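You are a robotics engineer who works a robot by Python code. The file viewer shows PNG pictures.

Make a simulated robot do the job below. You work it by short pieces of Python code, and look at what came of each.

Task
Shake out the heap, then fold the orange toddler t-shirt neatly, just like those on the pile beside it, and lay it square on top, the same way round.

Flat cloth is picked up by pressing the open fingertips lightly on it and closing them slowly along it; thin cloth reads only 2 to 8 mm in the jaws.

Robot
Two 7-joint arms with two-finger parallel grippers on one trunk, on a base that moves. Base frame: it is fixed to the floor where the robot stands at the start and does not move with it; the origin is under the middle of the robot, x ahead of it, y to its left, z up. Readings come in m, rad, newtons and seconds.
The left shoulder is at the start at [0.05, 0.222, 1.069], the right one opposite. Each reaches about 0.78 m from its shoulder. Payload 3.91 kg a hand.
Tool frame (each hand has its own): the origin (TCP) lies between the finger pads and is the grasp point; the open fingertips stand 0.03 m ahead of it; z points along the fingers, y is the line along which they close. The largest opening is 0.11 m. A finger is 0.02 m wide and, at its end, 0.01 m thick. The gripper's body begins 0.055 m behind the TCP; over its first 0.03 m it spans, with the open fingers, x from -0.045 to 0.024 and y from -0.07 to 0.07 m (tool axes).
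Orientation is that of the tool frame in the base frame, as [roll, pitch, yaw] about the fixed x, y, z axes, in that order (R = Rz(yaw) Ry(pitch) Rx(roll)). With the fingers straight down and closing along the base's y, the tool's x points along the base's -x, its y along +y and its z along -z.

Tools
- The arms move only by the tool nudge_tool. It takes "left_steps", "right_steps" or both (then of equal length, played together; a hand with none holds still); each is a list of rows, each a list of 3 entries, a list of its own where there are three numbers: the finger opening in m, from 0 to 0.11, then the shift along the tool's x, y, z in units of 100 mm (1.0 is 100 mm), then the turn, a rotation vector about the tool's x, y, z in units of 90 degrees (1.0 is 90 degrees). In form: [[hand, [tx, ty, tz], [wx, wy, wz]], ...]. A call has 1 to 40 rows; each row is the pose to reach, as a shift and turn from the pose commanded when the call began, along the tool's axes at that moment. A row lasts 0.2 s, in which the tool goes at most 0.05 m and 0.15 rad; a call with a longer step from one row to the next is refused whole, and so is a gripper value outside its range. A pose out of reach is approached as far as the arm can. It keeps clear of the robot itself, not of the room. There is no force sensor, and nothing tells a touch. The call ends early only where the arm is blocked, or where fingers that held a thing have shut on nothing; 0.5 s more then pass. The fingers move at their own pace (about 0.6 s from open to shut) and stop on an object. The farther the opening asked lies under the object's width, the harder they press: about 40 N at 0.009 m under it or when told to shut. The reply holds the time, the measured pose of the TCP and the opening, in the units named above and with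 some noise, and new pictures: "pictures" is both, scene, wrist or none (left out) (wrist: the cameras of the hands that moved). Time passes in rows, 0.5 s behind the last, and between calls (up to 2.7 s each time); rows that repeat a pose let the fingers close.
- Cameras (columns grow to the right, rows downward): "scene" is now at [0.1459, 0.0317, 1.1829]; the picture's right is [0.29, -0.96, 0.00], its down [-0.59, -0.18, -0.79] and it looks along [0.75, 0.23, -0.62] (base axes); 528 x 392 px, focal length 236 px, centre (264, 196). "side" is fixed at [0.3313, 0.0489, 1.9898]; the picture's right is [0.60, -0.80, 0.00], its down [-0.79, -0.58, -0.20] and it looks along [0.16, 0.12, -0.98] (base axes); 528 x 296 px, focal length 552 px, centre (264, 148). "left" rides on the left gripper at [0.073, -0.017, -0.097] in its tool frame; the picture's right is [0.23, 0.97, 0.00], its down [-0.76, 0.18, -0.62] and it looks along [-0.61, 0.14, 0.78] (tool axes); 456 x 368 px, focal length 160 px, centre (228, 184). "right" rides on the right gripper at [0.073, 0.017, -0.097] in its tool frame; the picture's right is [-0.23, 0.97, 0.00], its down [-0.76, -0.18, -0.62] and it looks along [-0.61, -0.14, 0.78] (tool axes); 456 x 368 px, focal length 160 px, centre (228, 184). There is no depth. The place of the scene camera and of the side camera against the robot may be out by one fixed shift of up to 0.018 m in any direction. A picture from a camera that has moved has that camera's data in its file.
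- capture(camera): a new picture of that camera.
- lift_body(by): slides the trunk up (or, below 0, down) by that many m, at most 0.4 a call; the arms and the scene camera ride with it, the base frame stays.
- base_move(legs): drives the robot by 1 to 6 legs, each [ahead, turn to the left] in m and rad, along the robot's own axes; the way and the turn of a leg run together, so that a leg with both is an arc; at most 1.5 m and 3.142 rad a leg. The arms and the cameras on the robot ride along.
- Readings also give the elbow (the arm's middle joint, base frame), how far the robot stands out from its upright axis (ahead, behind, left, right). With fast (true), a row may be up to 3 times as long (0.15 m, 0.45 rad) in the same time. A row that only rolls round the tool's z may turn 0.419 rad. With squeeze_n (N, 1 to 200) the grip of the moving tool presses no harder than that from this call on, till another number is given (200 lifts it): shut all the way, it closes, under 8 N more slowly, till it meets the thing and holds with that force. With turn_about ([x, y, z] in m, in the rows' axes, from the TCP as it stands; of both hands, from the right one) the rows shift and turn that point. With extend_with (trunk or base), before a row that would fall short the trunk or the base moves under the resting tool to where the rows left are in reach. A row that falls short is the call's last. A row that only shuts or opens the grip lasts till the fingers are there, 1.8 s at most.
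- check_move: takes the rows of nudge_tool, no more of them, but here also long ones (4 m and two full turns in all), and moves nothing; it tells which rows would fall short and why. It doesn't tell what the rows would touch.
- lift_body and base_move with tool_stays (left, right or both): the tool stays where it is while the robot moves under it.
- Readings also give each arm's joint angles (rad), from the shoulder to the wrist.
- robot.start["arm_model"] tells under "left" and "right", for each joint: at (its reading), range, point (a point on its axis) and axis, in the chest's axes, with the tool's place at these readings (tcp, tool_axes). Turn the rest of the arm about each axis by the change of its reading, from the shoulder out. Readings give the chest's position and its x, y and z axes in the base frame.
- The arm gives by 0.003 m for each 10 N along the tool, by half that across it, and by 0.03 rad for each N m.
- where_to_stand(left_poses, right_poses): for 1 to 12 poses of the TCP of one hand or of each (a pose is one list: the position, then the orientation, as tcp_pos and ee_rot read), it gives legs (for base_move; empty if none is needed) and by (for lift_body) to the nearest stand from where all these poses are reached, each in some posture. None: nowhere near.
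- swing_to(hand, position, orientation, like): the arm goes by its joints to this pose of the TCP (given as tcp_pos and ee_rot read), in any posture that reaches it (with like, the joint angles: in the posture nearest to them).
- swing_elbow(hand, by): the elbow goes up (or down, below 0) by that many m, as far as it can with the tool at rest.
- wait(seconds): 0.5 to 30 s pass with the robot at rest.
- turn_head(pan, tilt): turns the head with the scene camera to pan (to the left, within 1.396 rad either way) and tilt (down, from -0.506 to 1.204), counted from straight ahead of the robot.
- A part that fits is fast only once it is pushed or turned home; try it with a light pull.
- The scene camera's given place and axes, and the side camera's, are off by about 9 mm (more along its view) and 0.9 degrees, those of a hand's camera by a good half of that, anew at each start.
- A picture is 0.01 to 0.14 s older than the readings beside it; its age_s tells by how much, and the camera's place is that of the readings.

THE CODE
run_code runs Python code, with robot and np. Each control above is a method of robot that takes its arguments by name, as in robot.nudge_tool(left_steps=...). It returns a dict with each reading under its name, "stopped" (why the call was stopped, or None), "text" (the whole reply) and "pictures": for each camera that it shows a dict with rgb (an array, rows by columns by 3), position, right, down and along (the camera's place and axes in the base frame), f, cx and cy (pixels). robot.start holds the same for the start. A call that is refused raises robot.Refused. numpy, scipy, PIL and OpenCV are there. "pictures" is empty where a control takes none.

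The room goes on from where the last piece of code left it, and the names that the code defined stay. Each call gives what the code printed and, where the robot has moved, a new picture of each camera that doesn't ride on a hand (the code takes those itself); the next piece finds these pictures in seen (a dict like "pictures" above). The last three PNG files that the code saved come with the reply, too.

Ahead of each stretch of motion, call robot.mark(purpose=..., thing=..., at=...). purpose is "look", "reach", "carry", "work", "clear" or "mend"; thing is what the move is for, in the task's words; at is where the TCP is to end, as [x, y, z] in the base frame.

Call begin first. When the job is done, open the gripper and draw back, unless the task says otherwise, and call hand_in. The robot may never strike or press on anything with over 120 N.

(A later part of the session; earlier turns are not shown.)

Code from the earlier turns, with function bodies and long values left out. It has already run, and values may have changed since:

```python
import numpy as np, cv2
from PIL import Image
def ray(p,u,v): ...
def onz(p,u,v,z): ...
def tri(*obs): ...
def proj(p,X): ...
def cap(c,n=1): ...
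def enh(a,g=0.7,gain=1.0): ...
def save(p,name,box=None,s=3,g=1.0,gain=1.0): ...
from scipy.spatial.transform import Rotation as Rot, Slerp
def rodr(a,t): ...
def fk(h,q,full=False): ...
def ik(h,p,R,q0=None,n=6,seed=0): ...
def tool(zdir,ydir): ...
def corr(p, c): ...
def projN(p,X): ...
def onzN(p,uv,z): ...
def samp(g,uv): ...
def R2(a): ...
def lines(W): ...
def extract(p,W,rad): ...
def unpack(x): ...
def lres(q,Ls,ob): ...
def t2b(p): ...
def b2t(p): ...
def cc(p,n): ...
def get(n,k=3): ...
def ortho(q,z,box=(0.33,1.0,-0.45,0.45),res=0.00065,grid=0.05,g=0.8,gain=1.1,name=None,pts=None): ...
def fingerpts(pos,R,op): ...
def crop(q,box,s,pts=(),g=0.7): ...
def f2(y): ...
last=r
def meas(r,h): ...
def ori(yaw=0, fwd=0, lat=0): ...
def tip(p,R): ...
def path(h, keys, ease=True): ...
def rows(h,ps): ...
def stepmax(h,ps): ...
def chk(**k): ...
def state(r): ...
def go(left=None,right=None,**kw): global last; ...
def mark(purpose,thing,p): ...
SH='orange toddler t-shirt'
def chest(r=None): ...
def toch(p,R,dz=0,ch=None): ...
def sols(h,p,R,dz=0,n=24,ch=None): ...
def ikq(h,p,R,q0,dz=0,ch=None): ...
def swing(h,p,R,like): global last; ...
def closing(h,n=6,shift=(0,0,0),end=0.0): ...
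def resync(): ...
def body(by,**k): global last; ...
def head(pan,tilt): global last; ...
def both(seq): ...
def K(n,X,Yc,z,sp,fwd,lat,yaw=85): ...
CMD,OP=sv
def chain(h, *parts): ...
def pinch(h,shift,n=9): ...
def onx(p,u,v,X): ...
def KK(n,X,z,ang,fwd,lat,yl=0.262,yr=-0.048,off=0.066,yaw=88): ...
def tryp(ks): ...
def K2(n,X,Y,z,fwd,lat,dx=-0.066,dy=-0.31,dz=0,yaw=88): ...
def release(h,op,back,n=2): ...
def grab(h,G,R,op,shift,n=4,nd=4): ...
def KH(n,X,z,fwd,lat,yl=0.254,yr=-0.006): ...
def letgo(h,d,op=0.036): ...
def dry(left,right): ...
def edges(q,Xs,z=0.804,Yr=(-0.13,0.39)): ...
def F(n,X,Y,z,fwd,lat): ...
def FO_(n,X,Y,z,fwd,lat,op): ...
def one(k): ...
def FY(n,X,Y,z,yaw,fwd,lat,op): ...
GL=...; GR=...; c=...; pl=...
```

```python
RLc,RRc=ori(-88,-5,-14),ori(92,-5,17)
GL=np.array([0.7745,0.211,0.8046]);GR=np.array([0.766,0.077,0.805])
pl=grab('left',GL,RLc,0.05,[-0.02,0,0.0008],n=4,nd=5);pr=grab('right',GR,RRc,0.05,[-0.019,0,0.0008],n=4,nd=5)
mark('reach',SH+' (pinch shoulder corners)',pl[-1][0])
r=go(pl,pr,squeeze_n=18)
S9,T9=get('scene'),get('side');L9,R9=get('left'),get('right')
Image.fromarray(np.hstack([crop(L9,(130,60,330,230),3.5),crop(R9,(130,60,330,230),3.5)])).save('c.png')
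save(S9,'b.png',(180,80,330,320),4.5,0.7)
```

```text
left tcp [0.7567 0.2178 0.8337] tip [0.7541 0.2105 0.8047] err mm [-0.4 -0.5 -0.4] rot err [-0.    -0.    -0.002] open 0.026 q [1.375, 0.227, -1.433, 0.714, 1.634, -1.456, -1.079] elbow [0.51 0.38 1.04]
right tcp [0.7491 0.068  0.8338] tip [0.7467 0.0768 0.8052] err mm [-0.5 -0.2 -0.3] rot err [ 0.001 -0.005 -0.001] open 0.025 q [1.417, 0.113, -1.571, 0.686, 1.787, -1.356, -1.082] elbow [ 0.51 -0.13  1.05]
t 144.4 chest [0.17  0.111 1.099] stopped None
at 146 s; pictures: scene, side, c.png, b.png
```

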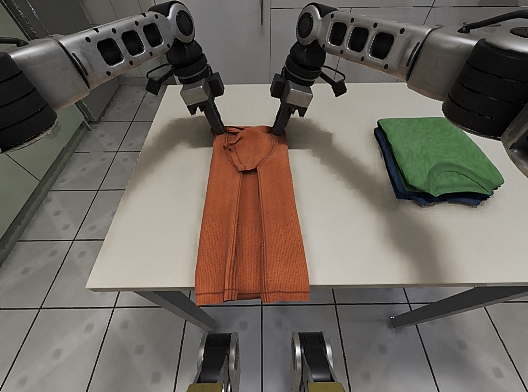

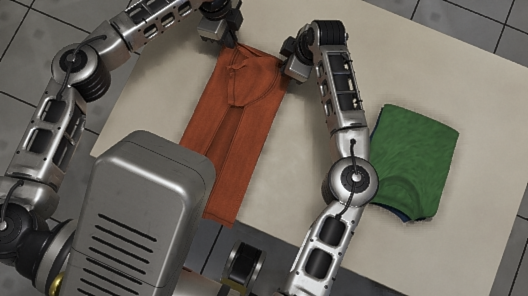

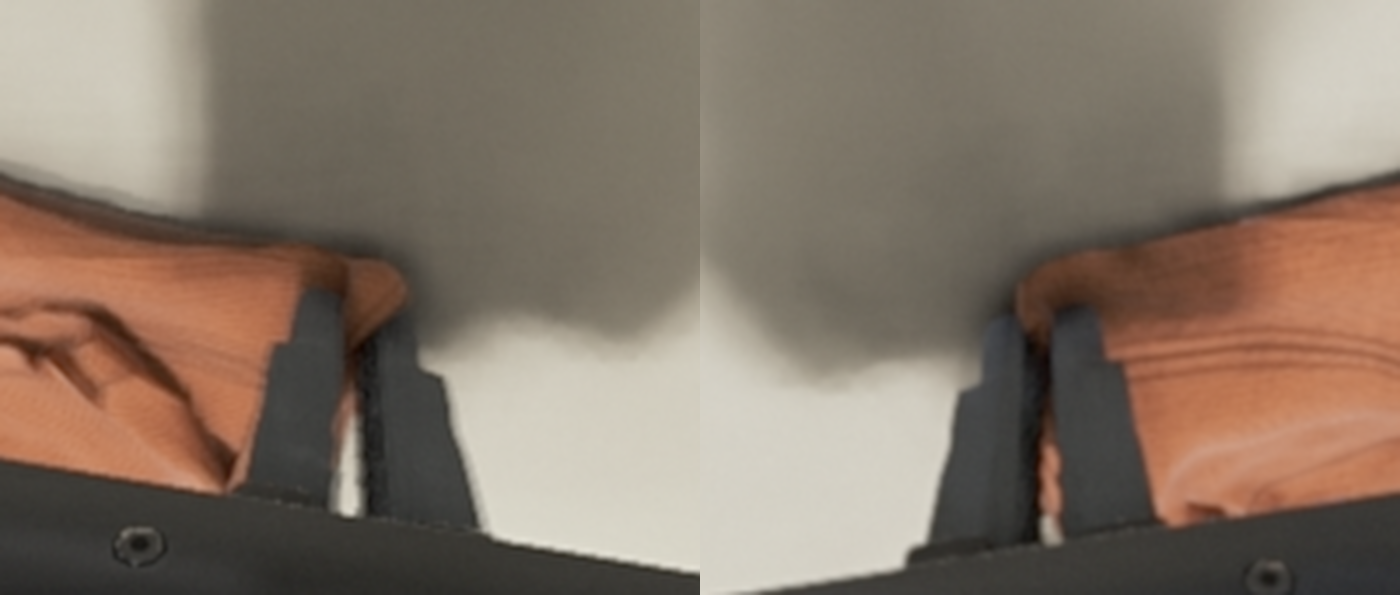

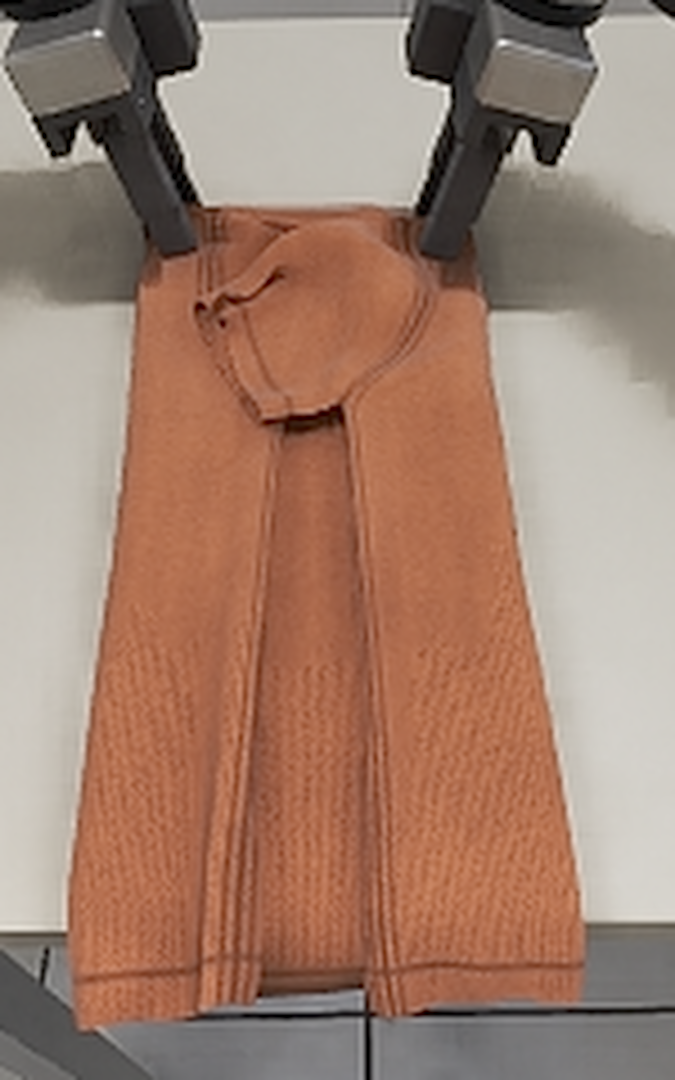

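```python
last=robot.wait(seconds=0.5);state(last)
S9,T9=get('scene'),get('side');L9,R9=get('left'),get('right')
Image.fromarray(np.hstack([crop(L9,(130,60,330,230),3.5),crop(R9,(130,60,330,230),3.5)])).save('c.png')
ortho(T9,0.81,box=(0.33,0.85,-0.02,0.30),res=0.00045,name='a.png')
ortho(S9,0.80,box=(0.33,0.55,-0.02,0.30),res=0.0003,grid=0.02,name='b.png')
edges(S9,[0.38,0.40,0.45,0.5,0.55,0.6,0.65,0.7],z=0.807);edges(T9,[0.5,0.55,0.6,0.65,0.7],z=0.808)
```

```text
left tcp [0.7561 0.218  0.8349] tip [0.7535 0.2107 0.8059] err mm [-1.  -0.3  0.8] rot err [-0.002 -0.    -0.004] open 0.0057 q [1.375, 0.232, -1.429, 0.723, 1.635, -1.457, -1.077] elbow [0.51 0.38 1.04]
right tcp [0.7487 0.0679 0.8345] tip [0.7464 0.0768 0.806 ] err mm [-0.9 -0.4  0.4] rot err [ 0.006 -0.009 -0.   ] open 0.0055 q [1.415, 0.122, -1.567, 0.702, 1.785, -1.351, -1.079] elbow [ 0.51 -0.13  1.05]
t 149.5 chest [0.17  0.111 1.099] stopped None
scene 0.38 [0.0415 0.215 ]
scene 0.4 [0.041 0.219]
scene 0.45 [0.043 0.221]
scene 0.5 [0.0465 0.2225]
scene 0.55 [0.049  0.2225]
scene 0.6 [0.0505 0.2235]
scene 0.65 [0.0535 0.2235]
scene 0.7 [0.051 0.227]
side 0.5 [0.047 0.221]
side 0.55 [0.0495 0.2215]
side 0.6 [0.0515 0.222 ]
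side 0.65 [0.0535 0.222 ]
side 0.7 [0.0525 0.225 ]
at 151 s; pictures: scene, side, c.png, a.png, b.png
```

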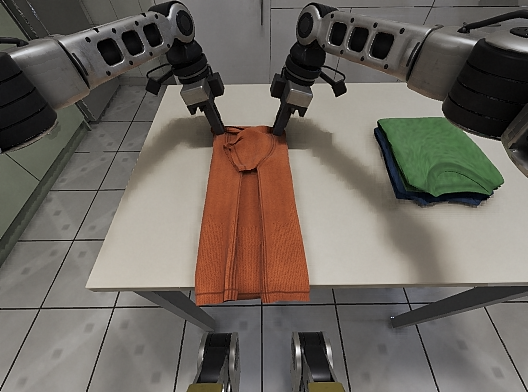

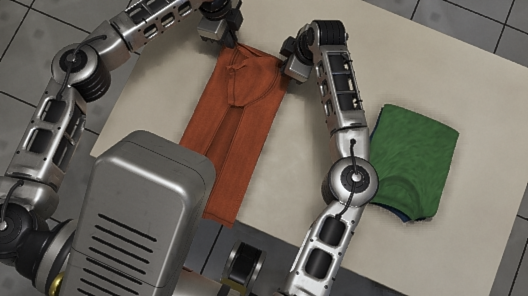

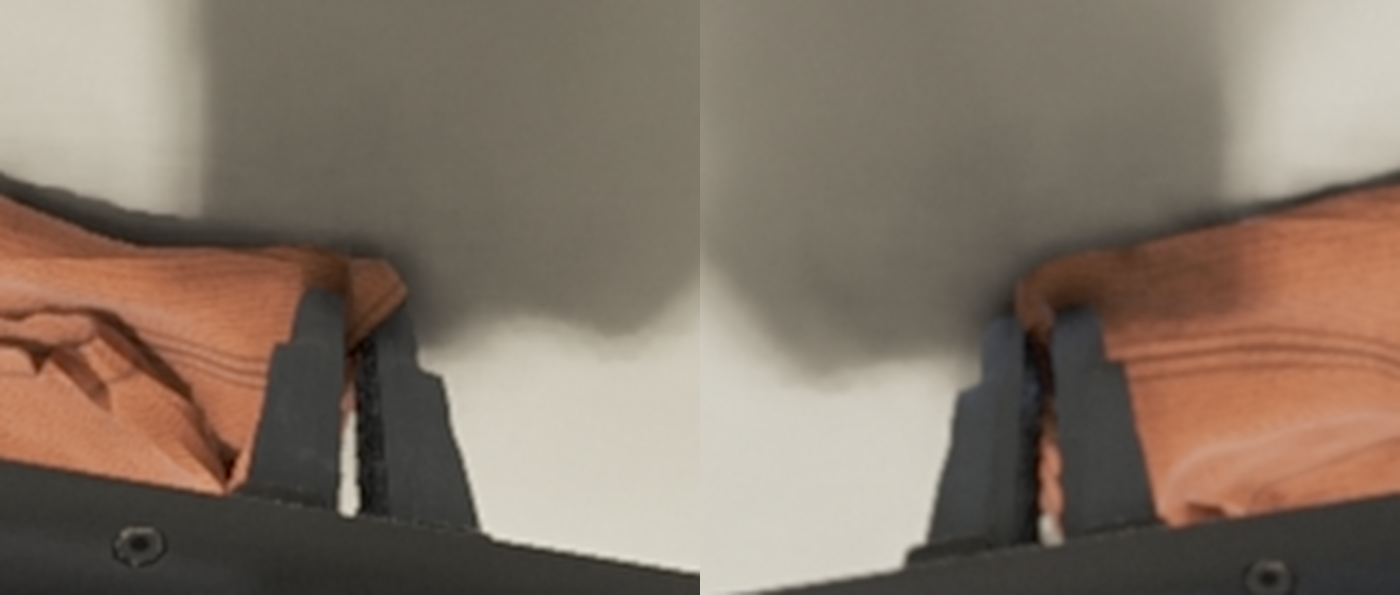

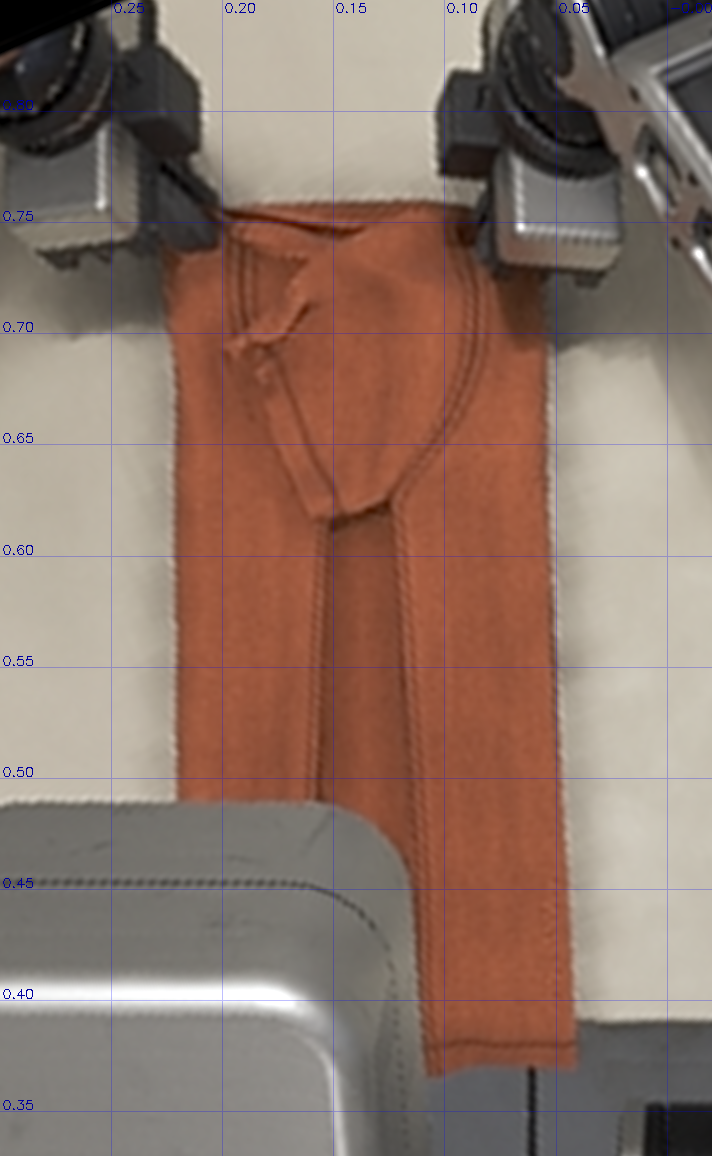

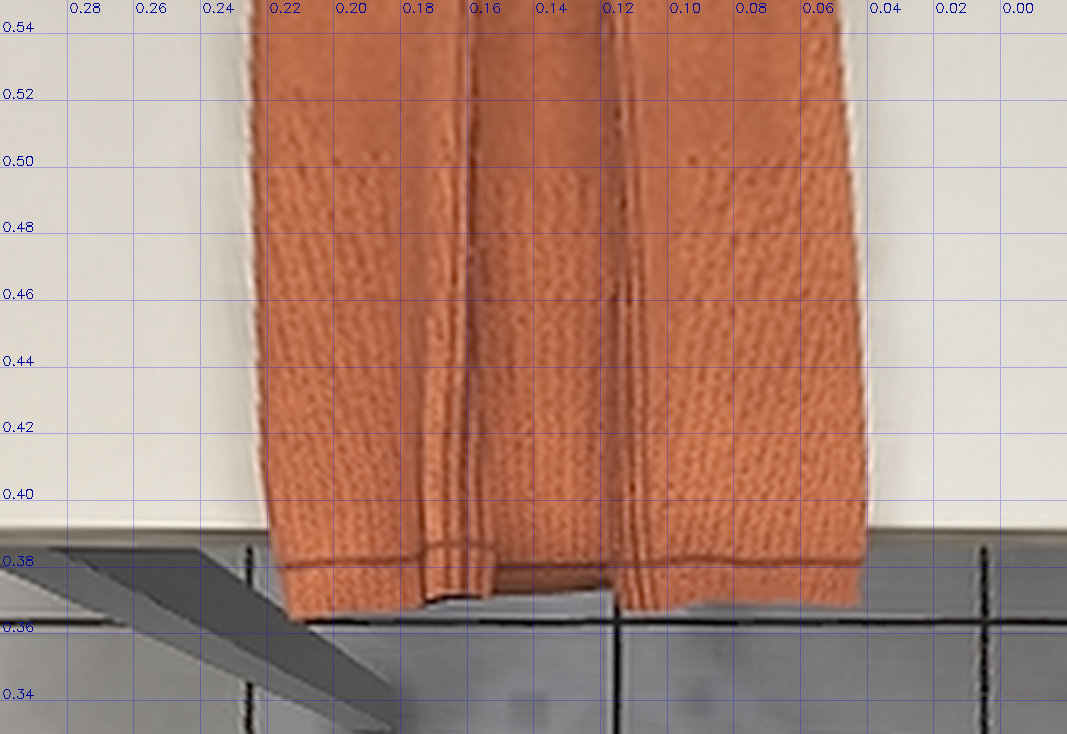

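```python
def CL(s,pitch,yaw):
    # clamp pose: s=+1 left, -1 right; pitch below horizontal; yaw inward
    return Rot.from_euler('z',-s*yaw,degrees=True).as_matrix()@ori(-s*90,90-pitch,0)
def pose(p,R,op=0.0,d=0): return (tip(np.array(p)+[d,0,0],R),R,op)
for D in (0.17,0.20):
    Ls=[pose([0.60,0.205,0.975],ori(-88,8,-14)),pose([0.60,0.205,0.975],ori(-88,8,-14),0,D),pose([0.47,0.2,0.92],ori(-88,20,-14),0,D),pose([0.391,0.199,0.828],ori(-88,28,-14),0,D),
        pose([0.34,0.199,0.82],ori(-88,35,-14),0.02,D),pose([0.32,0.21,0.80],CL(1,10,22),0.06,D),pose([0.386,0.195,0.795],CL(1,5,22),0.06,D),pose([0.42,0.195,1.0],CL(1,40,22),0.0,D)]
    Rs=[pose([0.60,0.071,0.975],ori(92,8,15)),pose([0.60,0.071,0.975],ori(92,8,15),0,D),pose([0.48,0.066,0.92],ori(92,20,14),0,D),pose([0.407,0.065,0.828],ori(92,28,14),0,D),
        pose([0.35,0.065,0.82],ori(92,35,14),0.02,D),pose([0.32,0.05,0.80],CL(-1,10,22),0.06,D),pose([0.386,0.066,0.795],CL(-1,5,22),0.06,D),pose([0.42,0.066,1.0],CL(-1,40,22),0.0,D)]
    print(D);c=chk(left=Ls,right=Rs)
    for h,ps in(('left',Ls),('right',Rs)):
        q=np.array(last[h+'_joint angles']);prev=CMD[h]
        for p in ps:
            sl=Slerp([0,1],Rot.from_matrix([prev[1],p[1]]))
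            for s in np.linspace(0,1,5)[1:]: q,e=ikq(h,prev[0]+s*(p[0]-prev[0]),sl(s).as_matrix(),q)
            prev=p
            if D==0.17: print(h,q.round(2),round(e,4),fk(h,q,True)[2][3].round(2))
```

```text
0.17
left 8 (np.float64(0.234), 0.843)
right 8 (np.float64(0.229), 0.813)
left hand would fall short: row 5, 6, 8 (row 5: joint 4 at its end (1 is at the shoulder); short by 0.009 m and 0.017 rad; another posture of the arm reaches the last pose; with extend_with the robot looks for a place from which the rows are in reach)
right hand would fall short: row 6 (row 6: the arm would meet the robot's body; short by 0.015 m and 0.209 rad; another posture of the arm reaches the last pose; with extend_with the robot looks for a place from which the rows are in reach)
left [ 1.6   0.72 -1.3   1.93  1.64 -1.55 -0.31] 0.0 [0.29 0.4  0.01]
left [ 1.63  0.35 -1.35  1.01  1.59 -1.55 -0.86] 0.0 [0.34 0.31 0.02]
left [ 1.48  0.73 -1.39  1.98  1.3  -1.36 -0.28] 0.0 [ 0.28  0.41 -0.02]
left [ 1.23  0.82 -1.57  2.34  0.74 -1.3   0.06] 0.0 [ 0.25  0.43 -0.07]
left [ 1.03  0.81 -1.59  2.51  0.39 -1.47  0.18] 0.0064 [ 0.24  0.42 -0.11]
left [ 0.37  0.97 -1.7   2.31 -1.21 -1.17  0.19] 0.0 [ 0.12  0.46 -0.17]
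left [ 0.48  0.86 -1.62  2.13 -1.17 -1.08  0.28] 0.0 [ 0.14  0.44 -0.19]
left [ 1.1   0.69 -0.89  2.47  0.79 -1.69 -0.56] 0.0 [ 0.27  0.4  -0.1 ]
right [ 1.75  0.57 -1.5   1.86  1.7  -1.4  -0.3 ] 0.0 [ 0.31 -0.37  0.05]
right [ 1.7   0.22 -1.5   0.92  1.72 -1.45 -0.89] 0.0 [ 0.34 -0.27  0.04]
right [ 1.65  0.58 -1.6   1.88  1.36 -1.24 -0.26] 0.0 [ 0.31 -0.37  0.02]
right [ 1.44  0.63 -1.76  2.22  0.8  -1.23  0.14] 0.0 [ 0.3  -0.38 -0.04]
right [ 1.34  0.59 -1.85  2.43  0.47 -1.45  0.37] 0.0 [ 0.3  -0.37 -0.06]
right [ 1.08  0.48 -2.47  2.28 -0.88 -1.78  0.42] 0.0 [ 0.28 -0.35 -0.14]
right [ 1.14  0.46 -2.39  2.09 -0.83 -1.64  0.54] 0.0 [ 0.29 -0.34 -0.13]
right [ 1.96  0.67 -1.75  2.41  0.93 -1.25 -0.03] 0.0 [ 0.28 -0.39  0.09]
0.2
left 8 (np.float64(0.234), 0.843)
right 8 (np.float64(0.229), 0.813)
every row is in reach
at 152 s; pictures: scene, side
```

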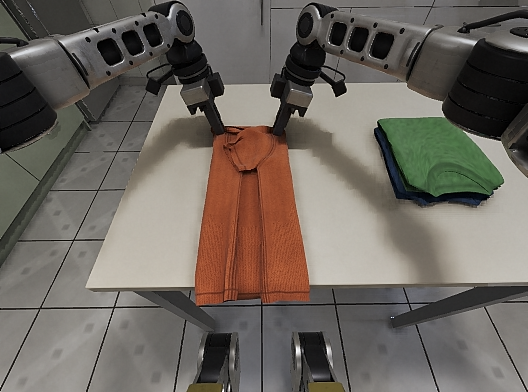

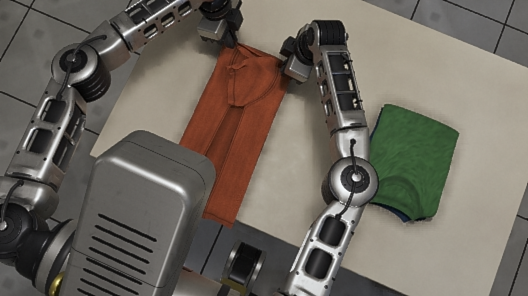

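```python
def HF(n,X,z,Yc,dx,fwd,op=0.0,lat=14.5,hs=0.067):
    a,b=ori(-88,fwd,-lat),ori(92,fwd,lat)
    return (n,tip([X+dx,Yc+hs,z],a),a,op),(n,tip([X-dx,Yc-hs,z],b),b,op)
ks=[HF(3,0.72,0.86,0.143,0.003,-6),HF(3,0.667,0.93,0.141,0.001,-3),HF(4,0.598,0.972,0.138,-0.002,10)]
pl,pr,c=tryp(ks)
if 'short' not in c['text']:
    mark('work','fold the '+SH+' in half',pl[-1][0])
    r=go(pl,pr)
    if not r['stopped']:
        sv=dict(CMD)
        last=robot.base_move(legs=[[-0.21,0.0]],tool_stays='both');resync();state(last)
        for h in CMD: print(h,((CMD[h][0]-sv[h][0])*1000).round(1))
        print(last['robot x, y, heading'])
    S9,T9=get('scene'),get('side');L9,R9=get('left'),get('right')
    save(S9,'a.png',(170,20,350,240),5,0.7)
    Image.fromarray(np.vstack([crop(L9,(0,0,456,230),3),crop(R9,(0,0,456,230),3)])).save('c.png')
    ortho(T9,0.81,box=(0.33,0.75,-0.02,0.30),res=0.0004,name='b.png')
```

```text
left 10 (np.float64(0.033), 0.067)
right 10 (np.float64(0.032), 0.067)
every row is in reach
left tcp [0.5903 0.2119 0.9996] tip [0.5955 0.2043 0.971 ] err mm [-0.5 -0.6 -1. ] rot err [-0.002 -0.     0.   ] open 0.0053 q [1.599, 0.744, -1.319, 1.984, 1.614, -1.513, -0.281] elbow [0.45 0.52 1.11]
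right tcp [0.5935 0.0635 0.9992] tip [0.5988 0.071  0.9706] err mm [-1.3  0.  -1.4] rot err [-0.002 -0.004  0.003] open 0.0055 q [1.798, 0.576, -1.559, 1.902, 1.681, -1.351, -0.269] elbow [ 0.47 -0.26  1.16]
t 154.6 chest [0.171 0.111 1.098] stopped None
left tcp [0.5862 0.2123 0.9994] tip [0.5913 0.2048 0.9708] err mm [0. 0. 0.] rot err [0. 0. 0.] open 0.0053 q [1.625, 0.234, -1.316, 0.763, 1.545, -1.515, -1.004] elbow [0.3  0.38 1.12]
right tcp [0.5891 0.0642 0.9991] tip [0.5945 0.0717 0.9705] err mm [0. 0. 0.] rot err [0. 0. 0.] open 0.0055 q [1.702, 0.075, -1.525, 0.618, 1.723, -1.422, -1.059] elbow [ 0.3  -0.11  1.14]
t 159.5 chest [-0.044  0.111  1.1  ] stopped None
left [-4.6 -0.2 -1.2]
right [-5.8  0.7 -1.5]
[-0.0684, 0.0999, 0.222]
at 160 s; pictures: scene, side, a.png, c.png, b.png
```

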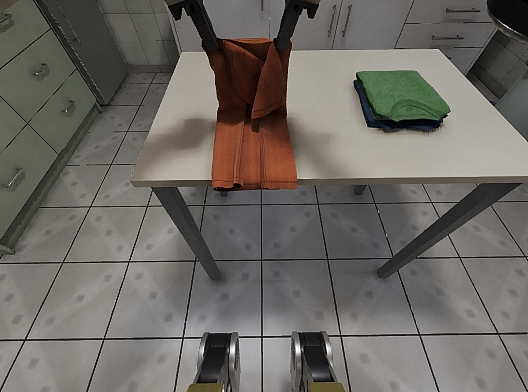

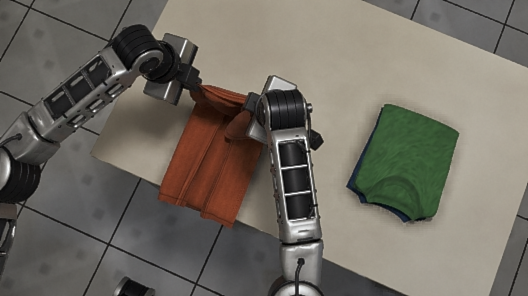

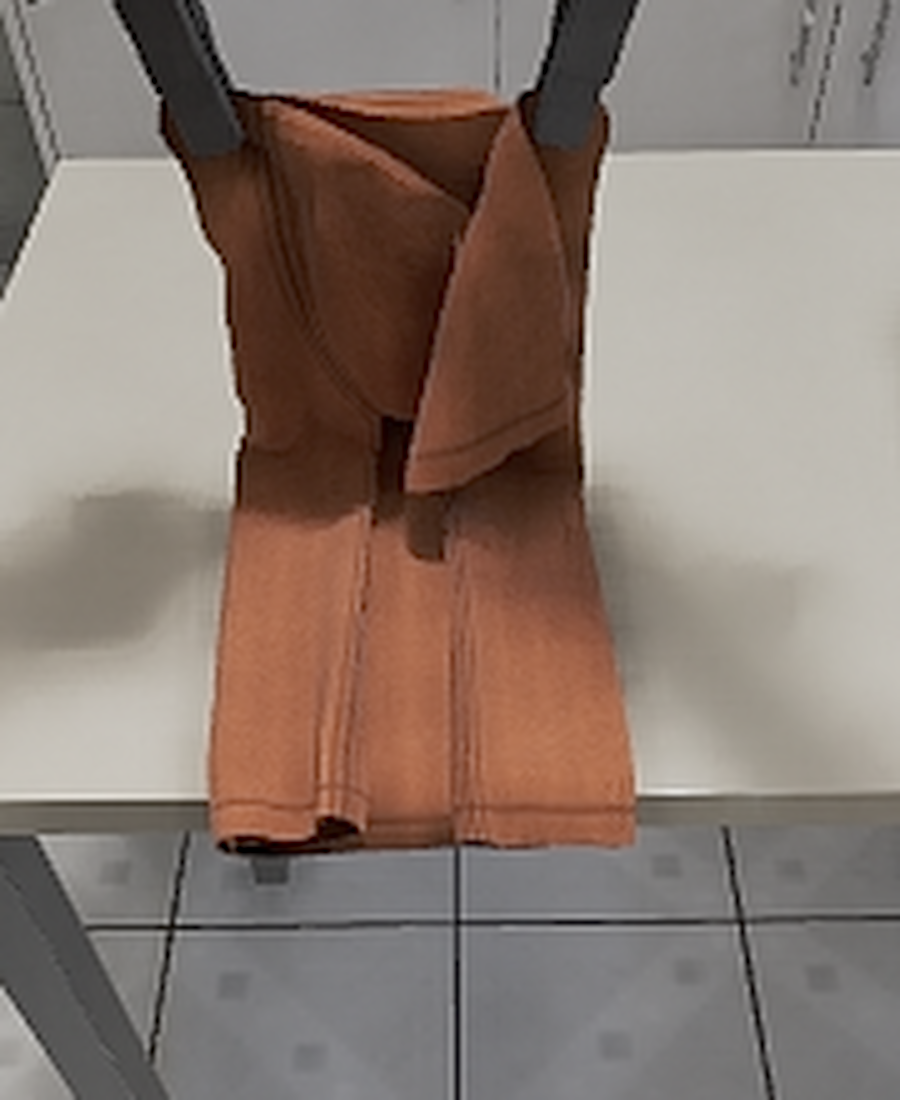

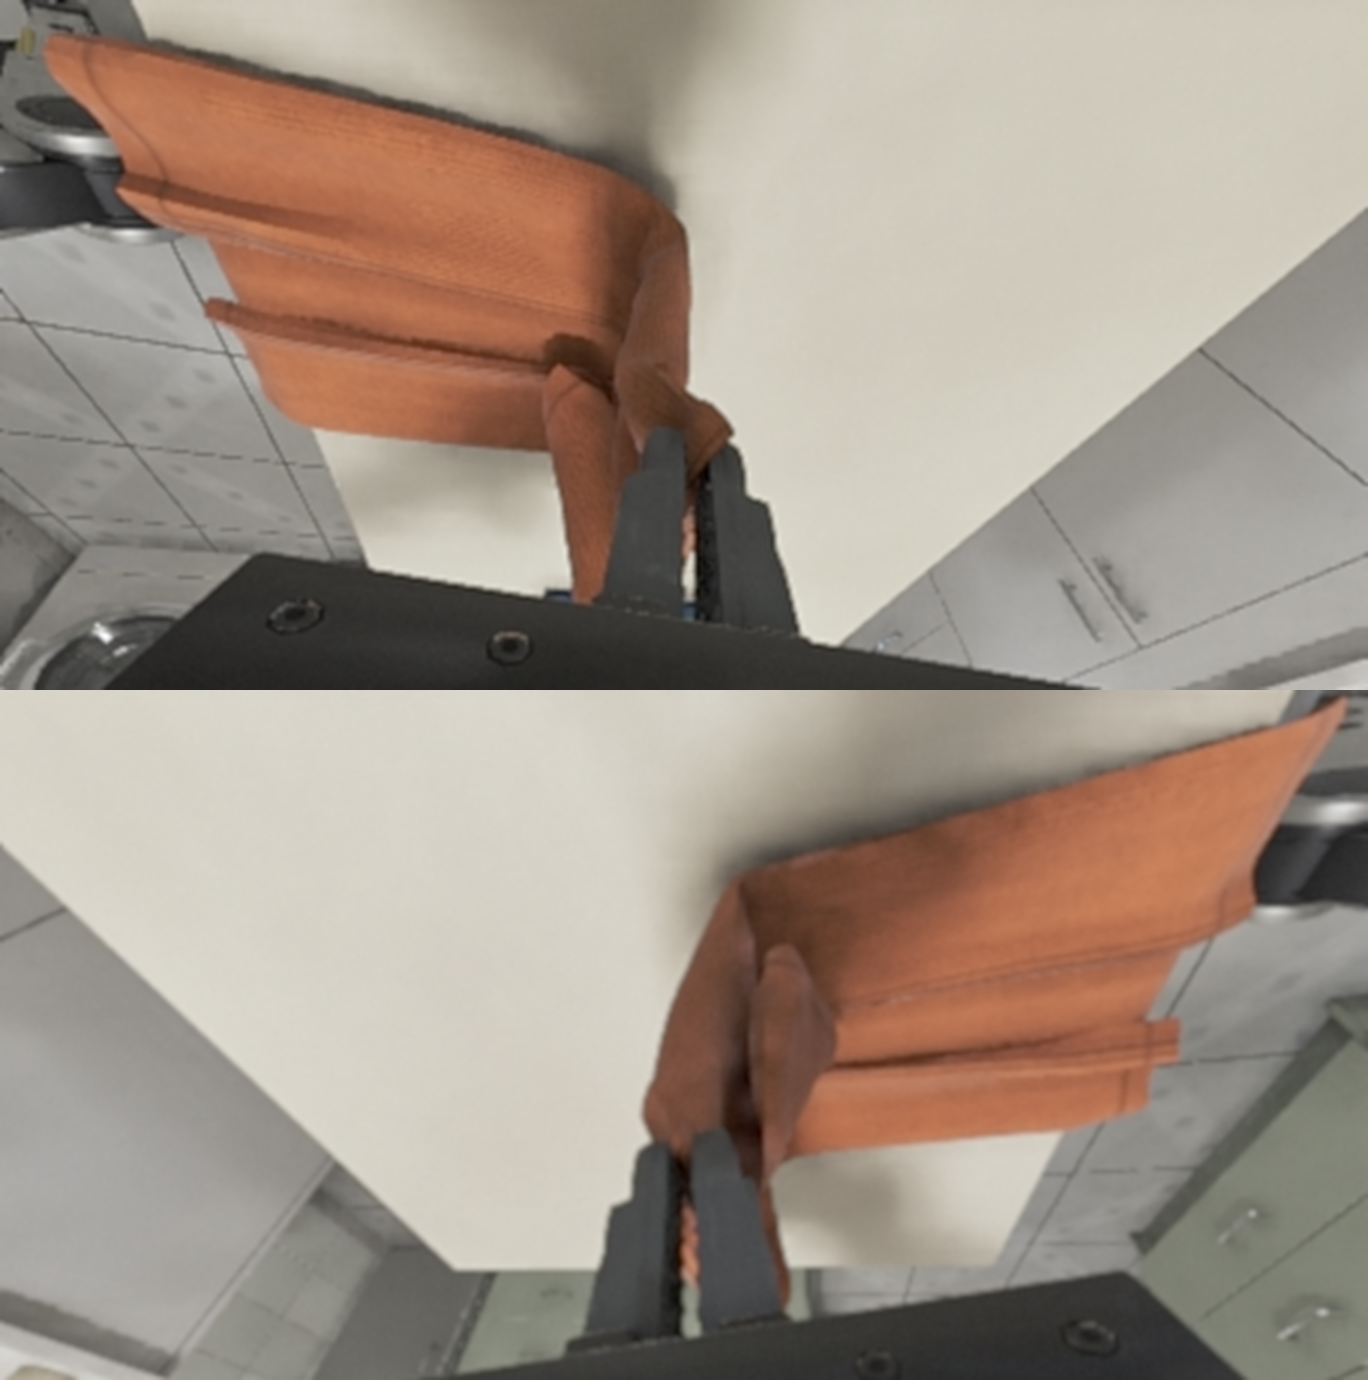

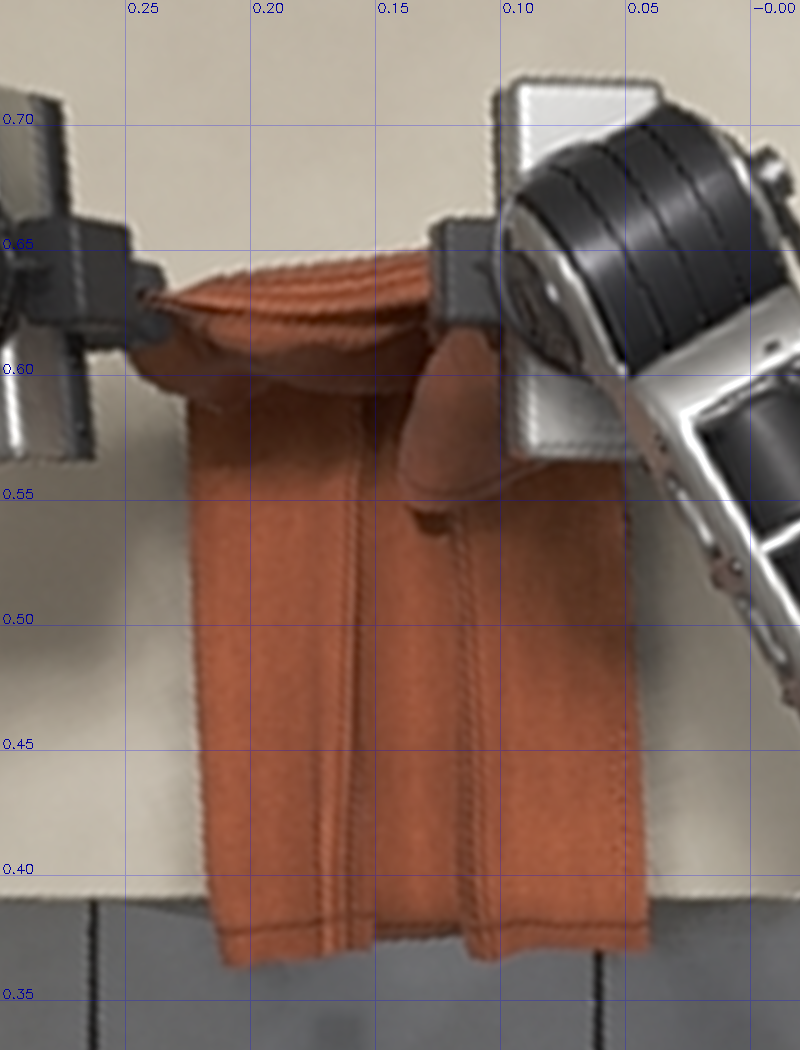

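```python
S9,T9=get('scene',6),get('side',6);L9,R9=get('left',4),get('right',6)
save(S9,'a.png',(205,30,305,140),10,0.5)
save(R9,'b.png',(190,40,310,200),7,0.55)
save(T9,'c.png',(185,70,285,170),10,0.55)
```

```text
at 160 s; pictures: a.png, b.png, c.png
```

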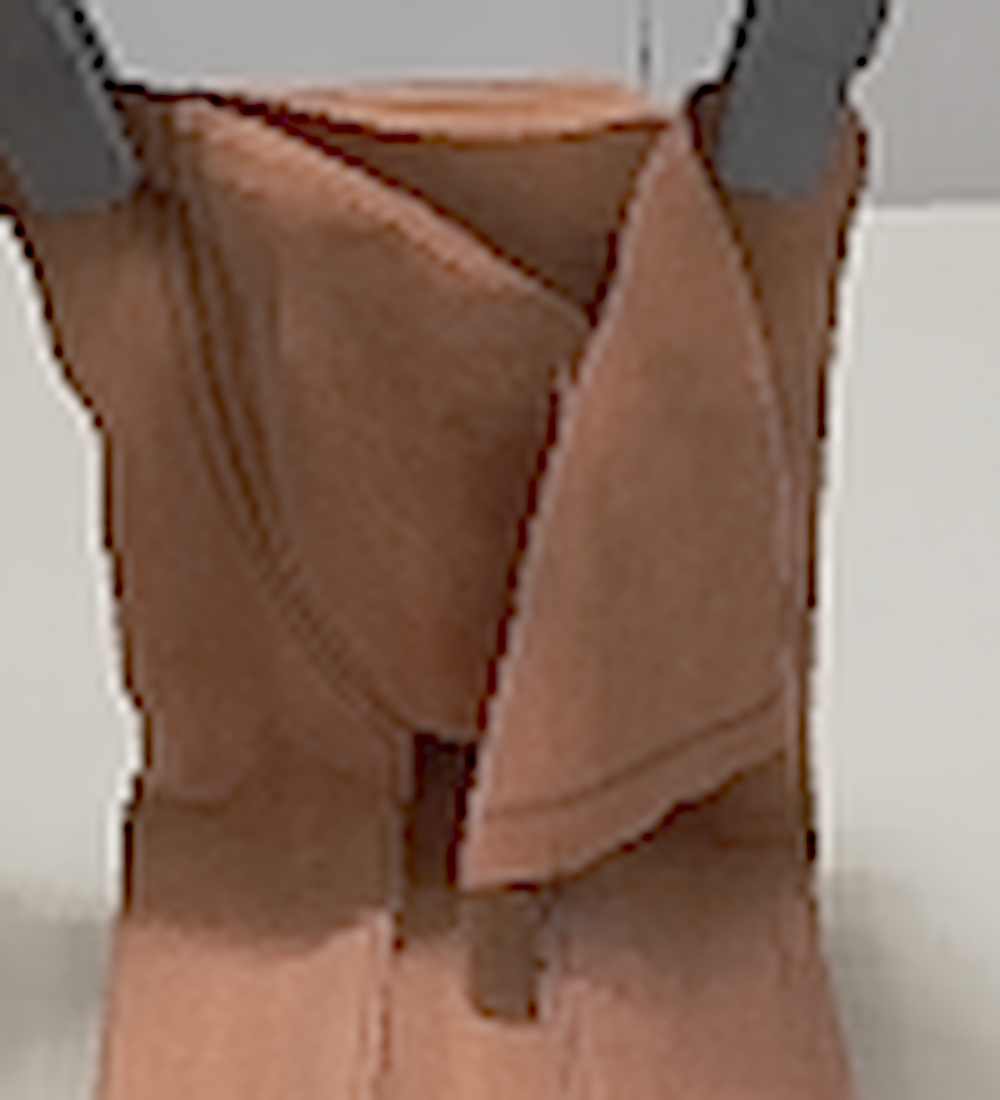

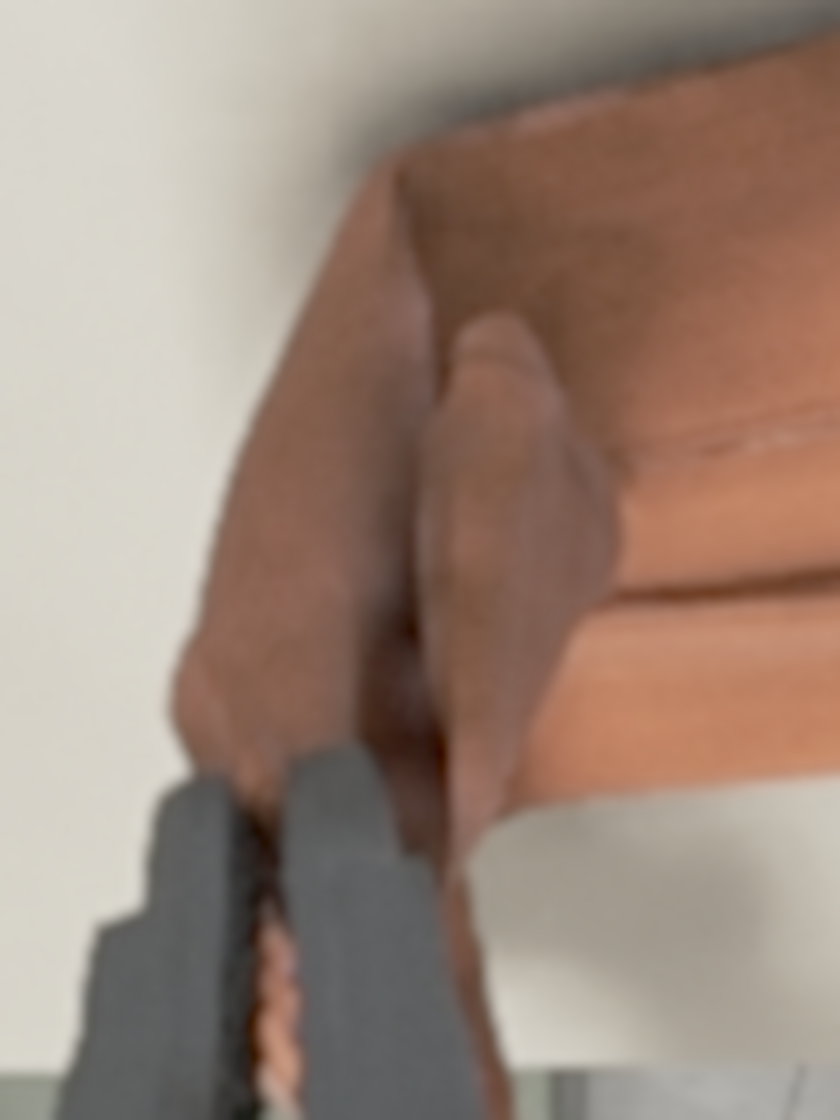

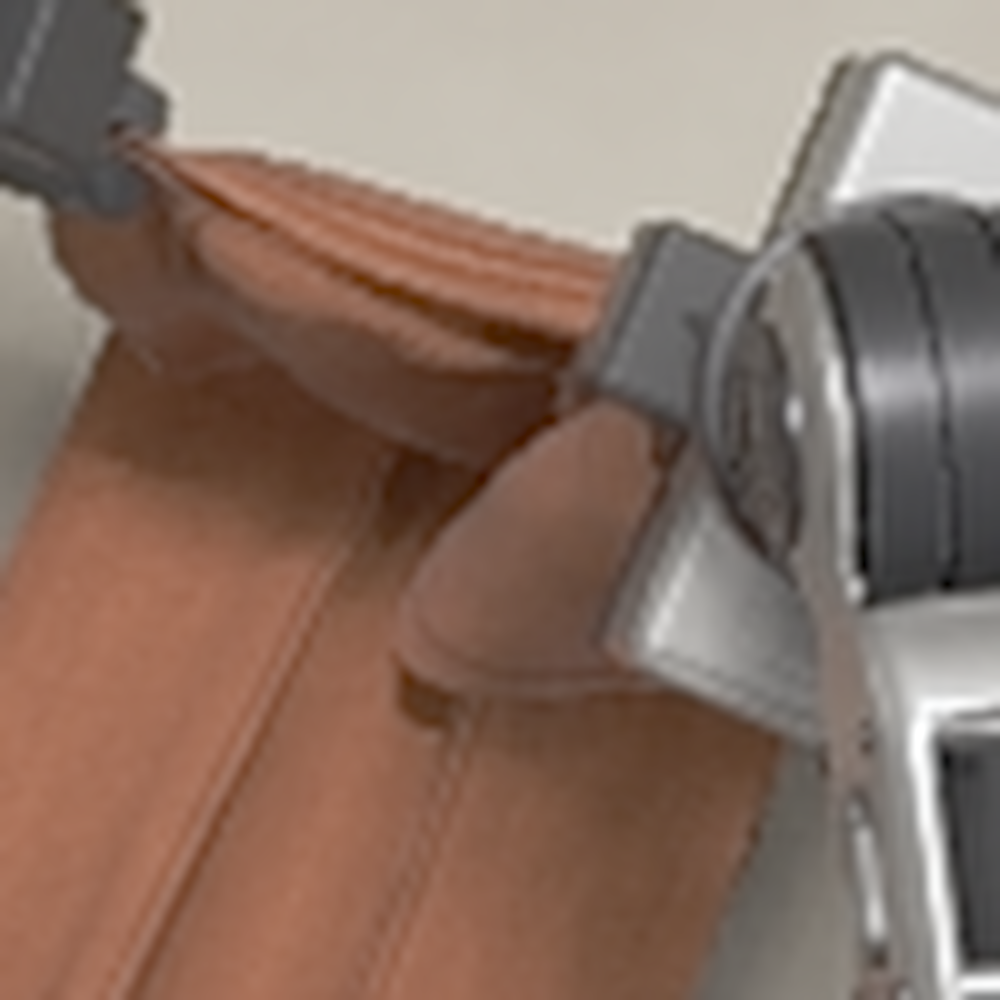

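```python
S9=get('scene',4);T9=get('side',4);L9=get('left',4);R9=get('right',4)
import inspect
save(S9,'a.png',(150,20,380,240),4)
save(R9,'b.png',(0,0,456,368),2)
save(T9,'c.png',(140,50,340,220),4)
print(CMD,OP)
```

```text
{'left': (array([0.5862015, 0.2122899, 0.9994   ]), array([[-0.01469211,  0.98522328,  0.1706436 ],
       [ 0.96627829,  0.05786853, -0.25091333],
       [-0.25708055,  0.16120276, -0.95285007]])), 'right': (array([0.58908931, 0.06424991, 0.9991    ]), array([[ 0.05702188, -0.9819966 ,  0.18008658],
       [-0.96870257, -0.0107714 ,  0.24799052],
       [-0.24158607, -0.18859122, -0.95187684]]))} {'left': 0.0, 'right': 0.0}
at 160 s; pictures: a.png, b.png, c.png
```

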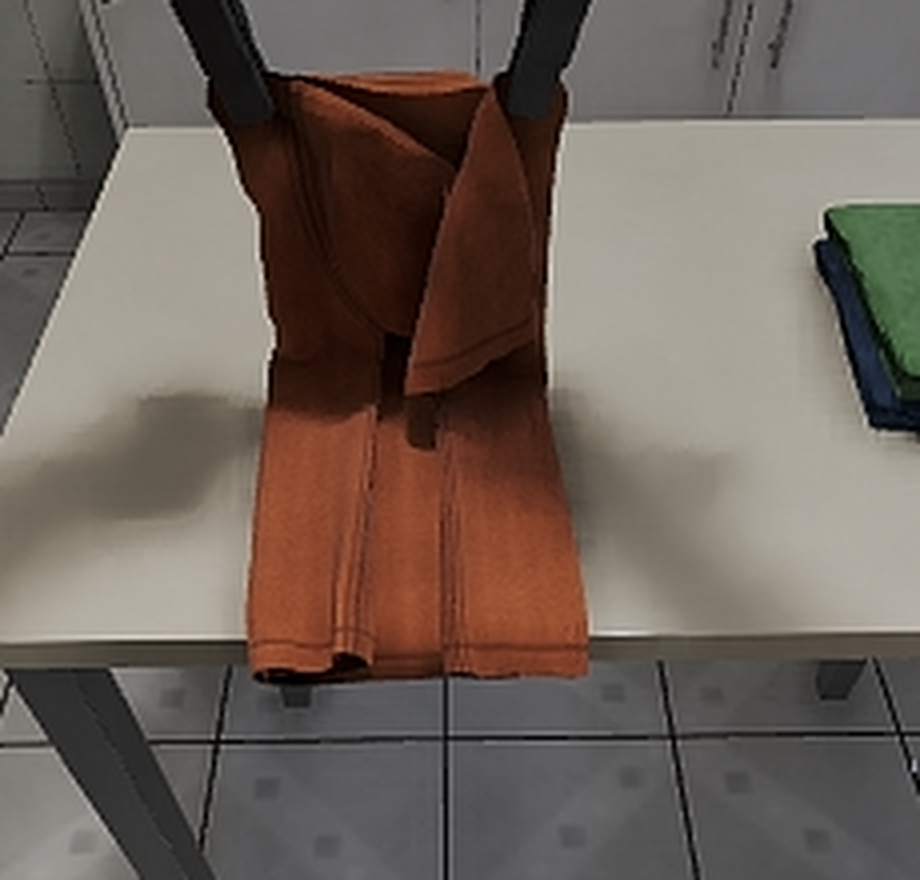

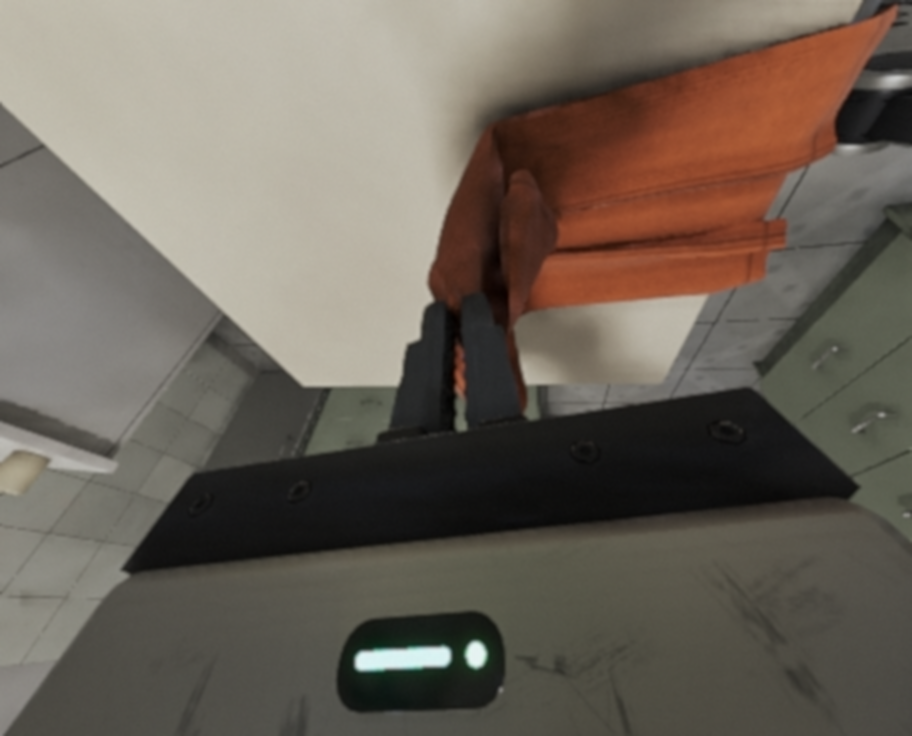

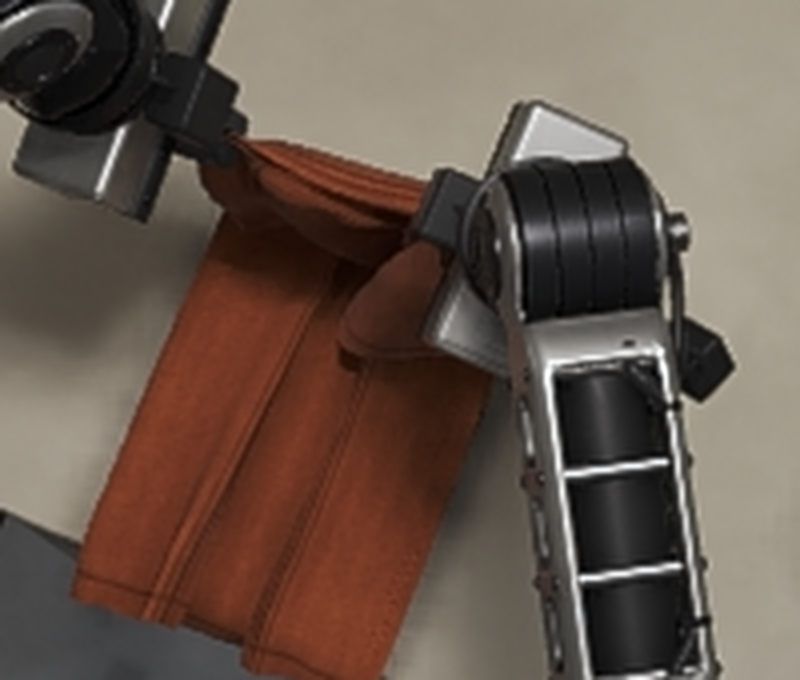

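```python
print(tri((S9,251.8,118.5),(T9,226,136)))
print(tri((S9,251.8,118.5),(R9,278,118)))
print(tri((S9,283.5,105),(R9,261,85)))
save(R9,'a.png',(200,40,330,200),6,0.7)
save(L9,'b.png',(0,0,456,260),2.4,0.7)
save(S9,'c.png',(190,25,305,140),8,0.7)
```

```text
(array([0.5433, 0.1331, 0.8386]), [0.0031, 0.0031])
(array([0.5467, 0.1304, 0.8312]), [0.0074, 0.0074])
(array([0.5682, 0.0605, 0.8559]), [0.0017, 0.0017])
at 160 s; pictures: a.png, b.png, c.png
```

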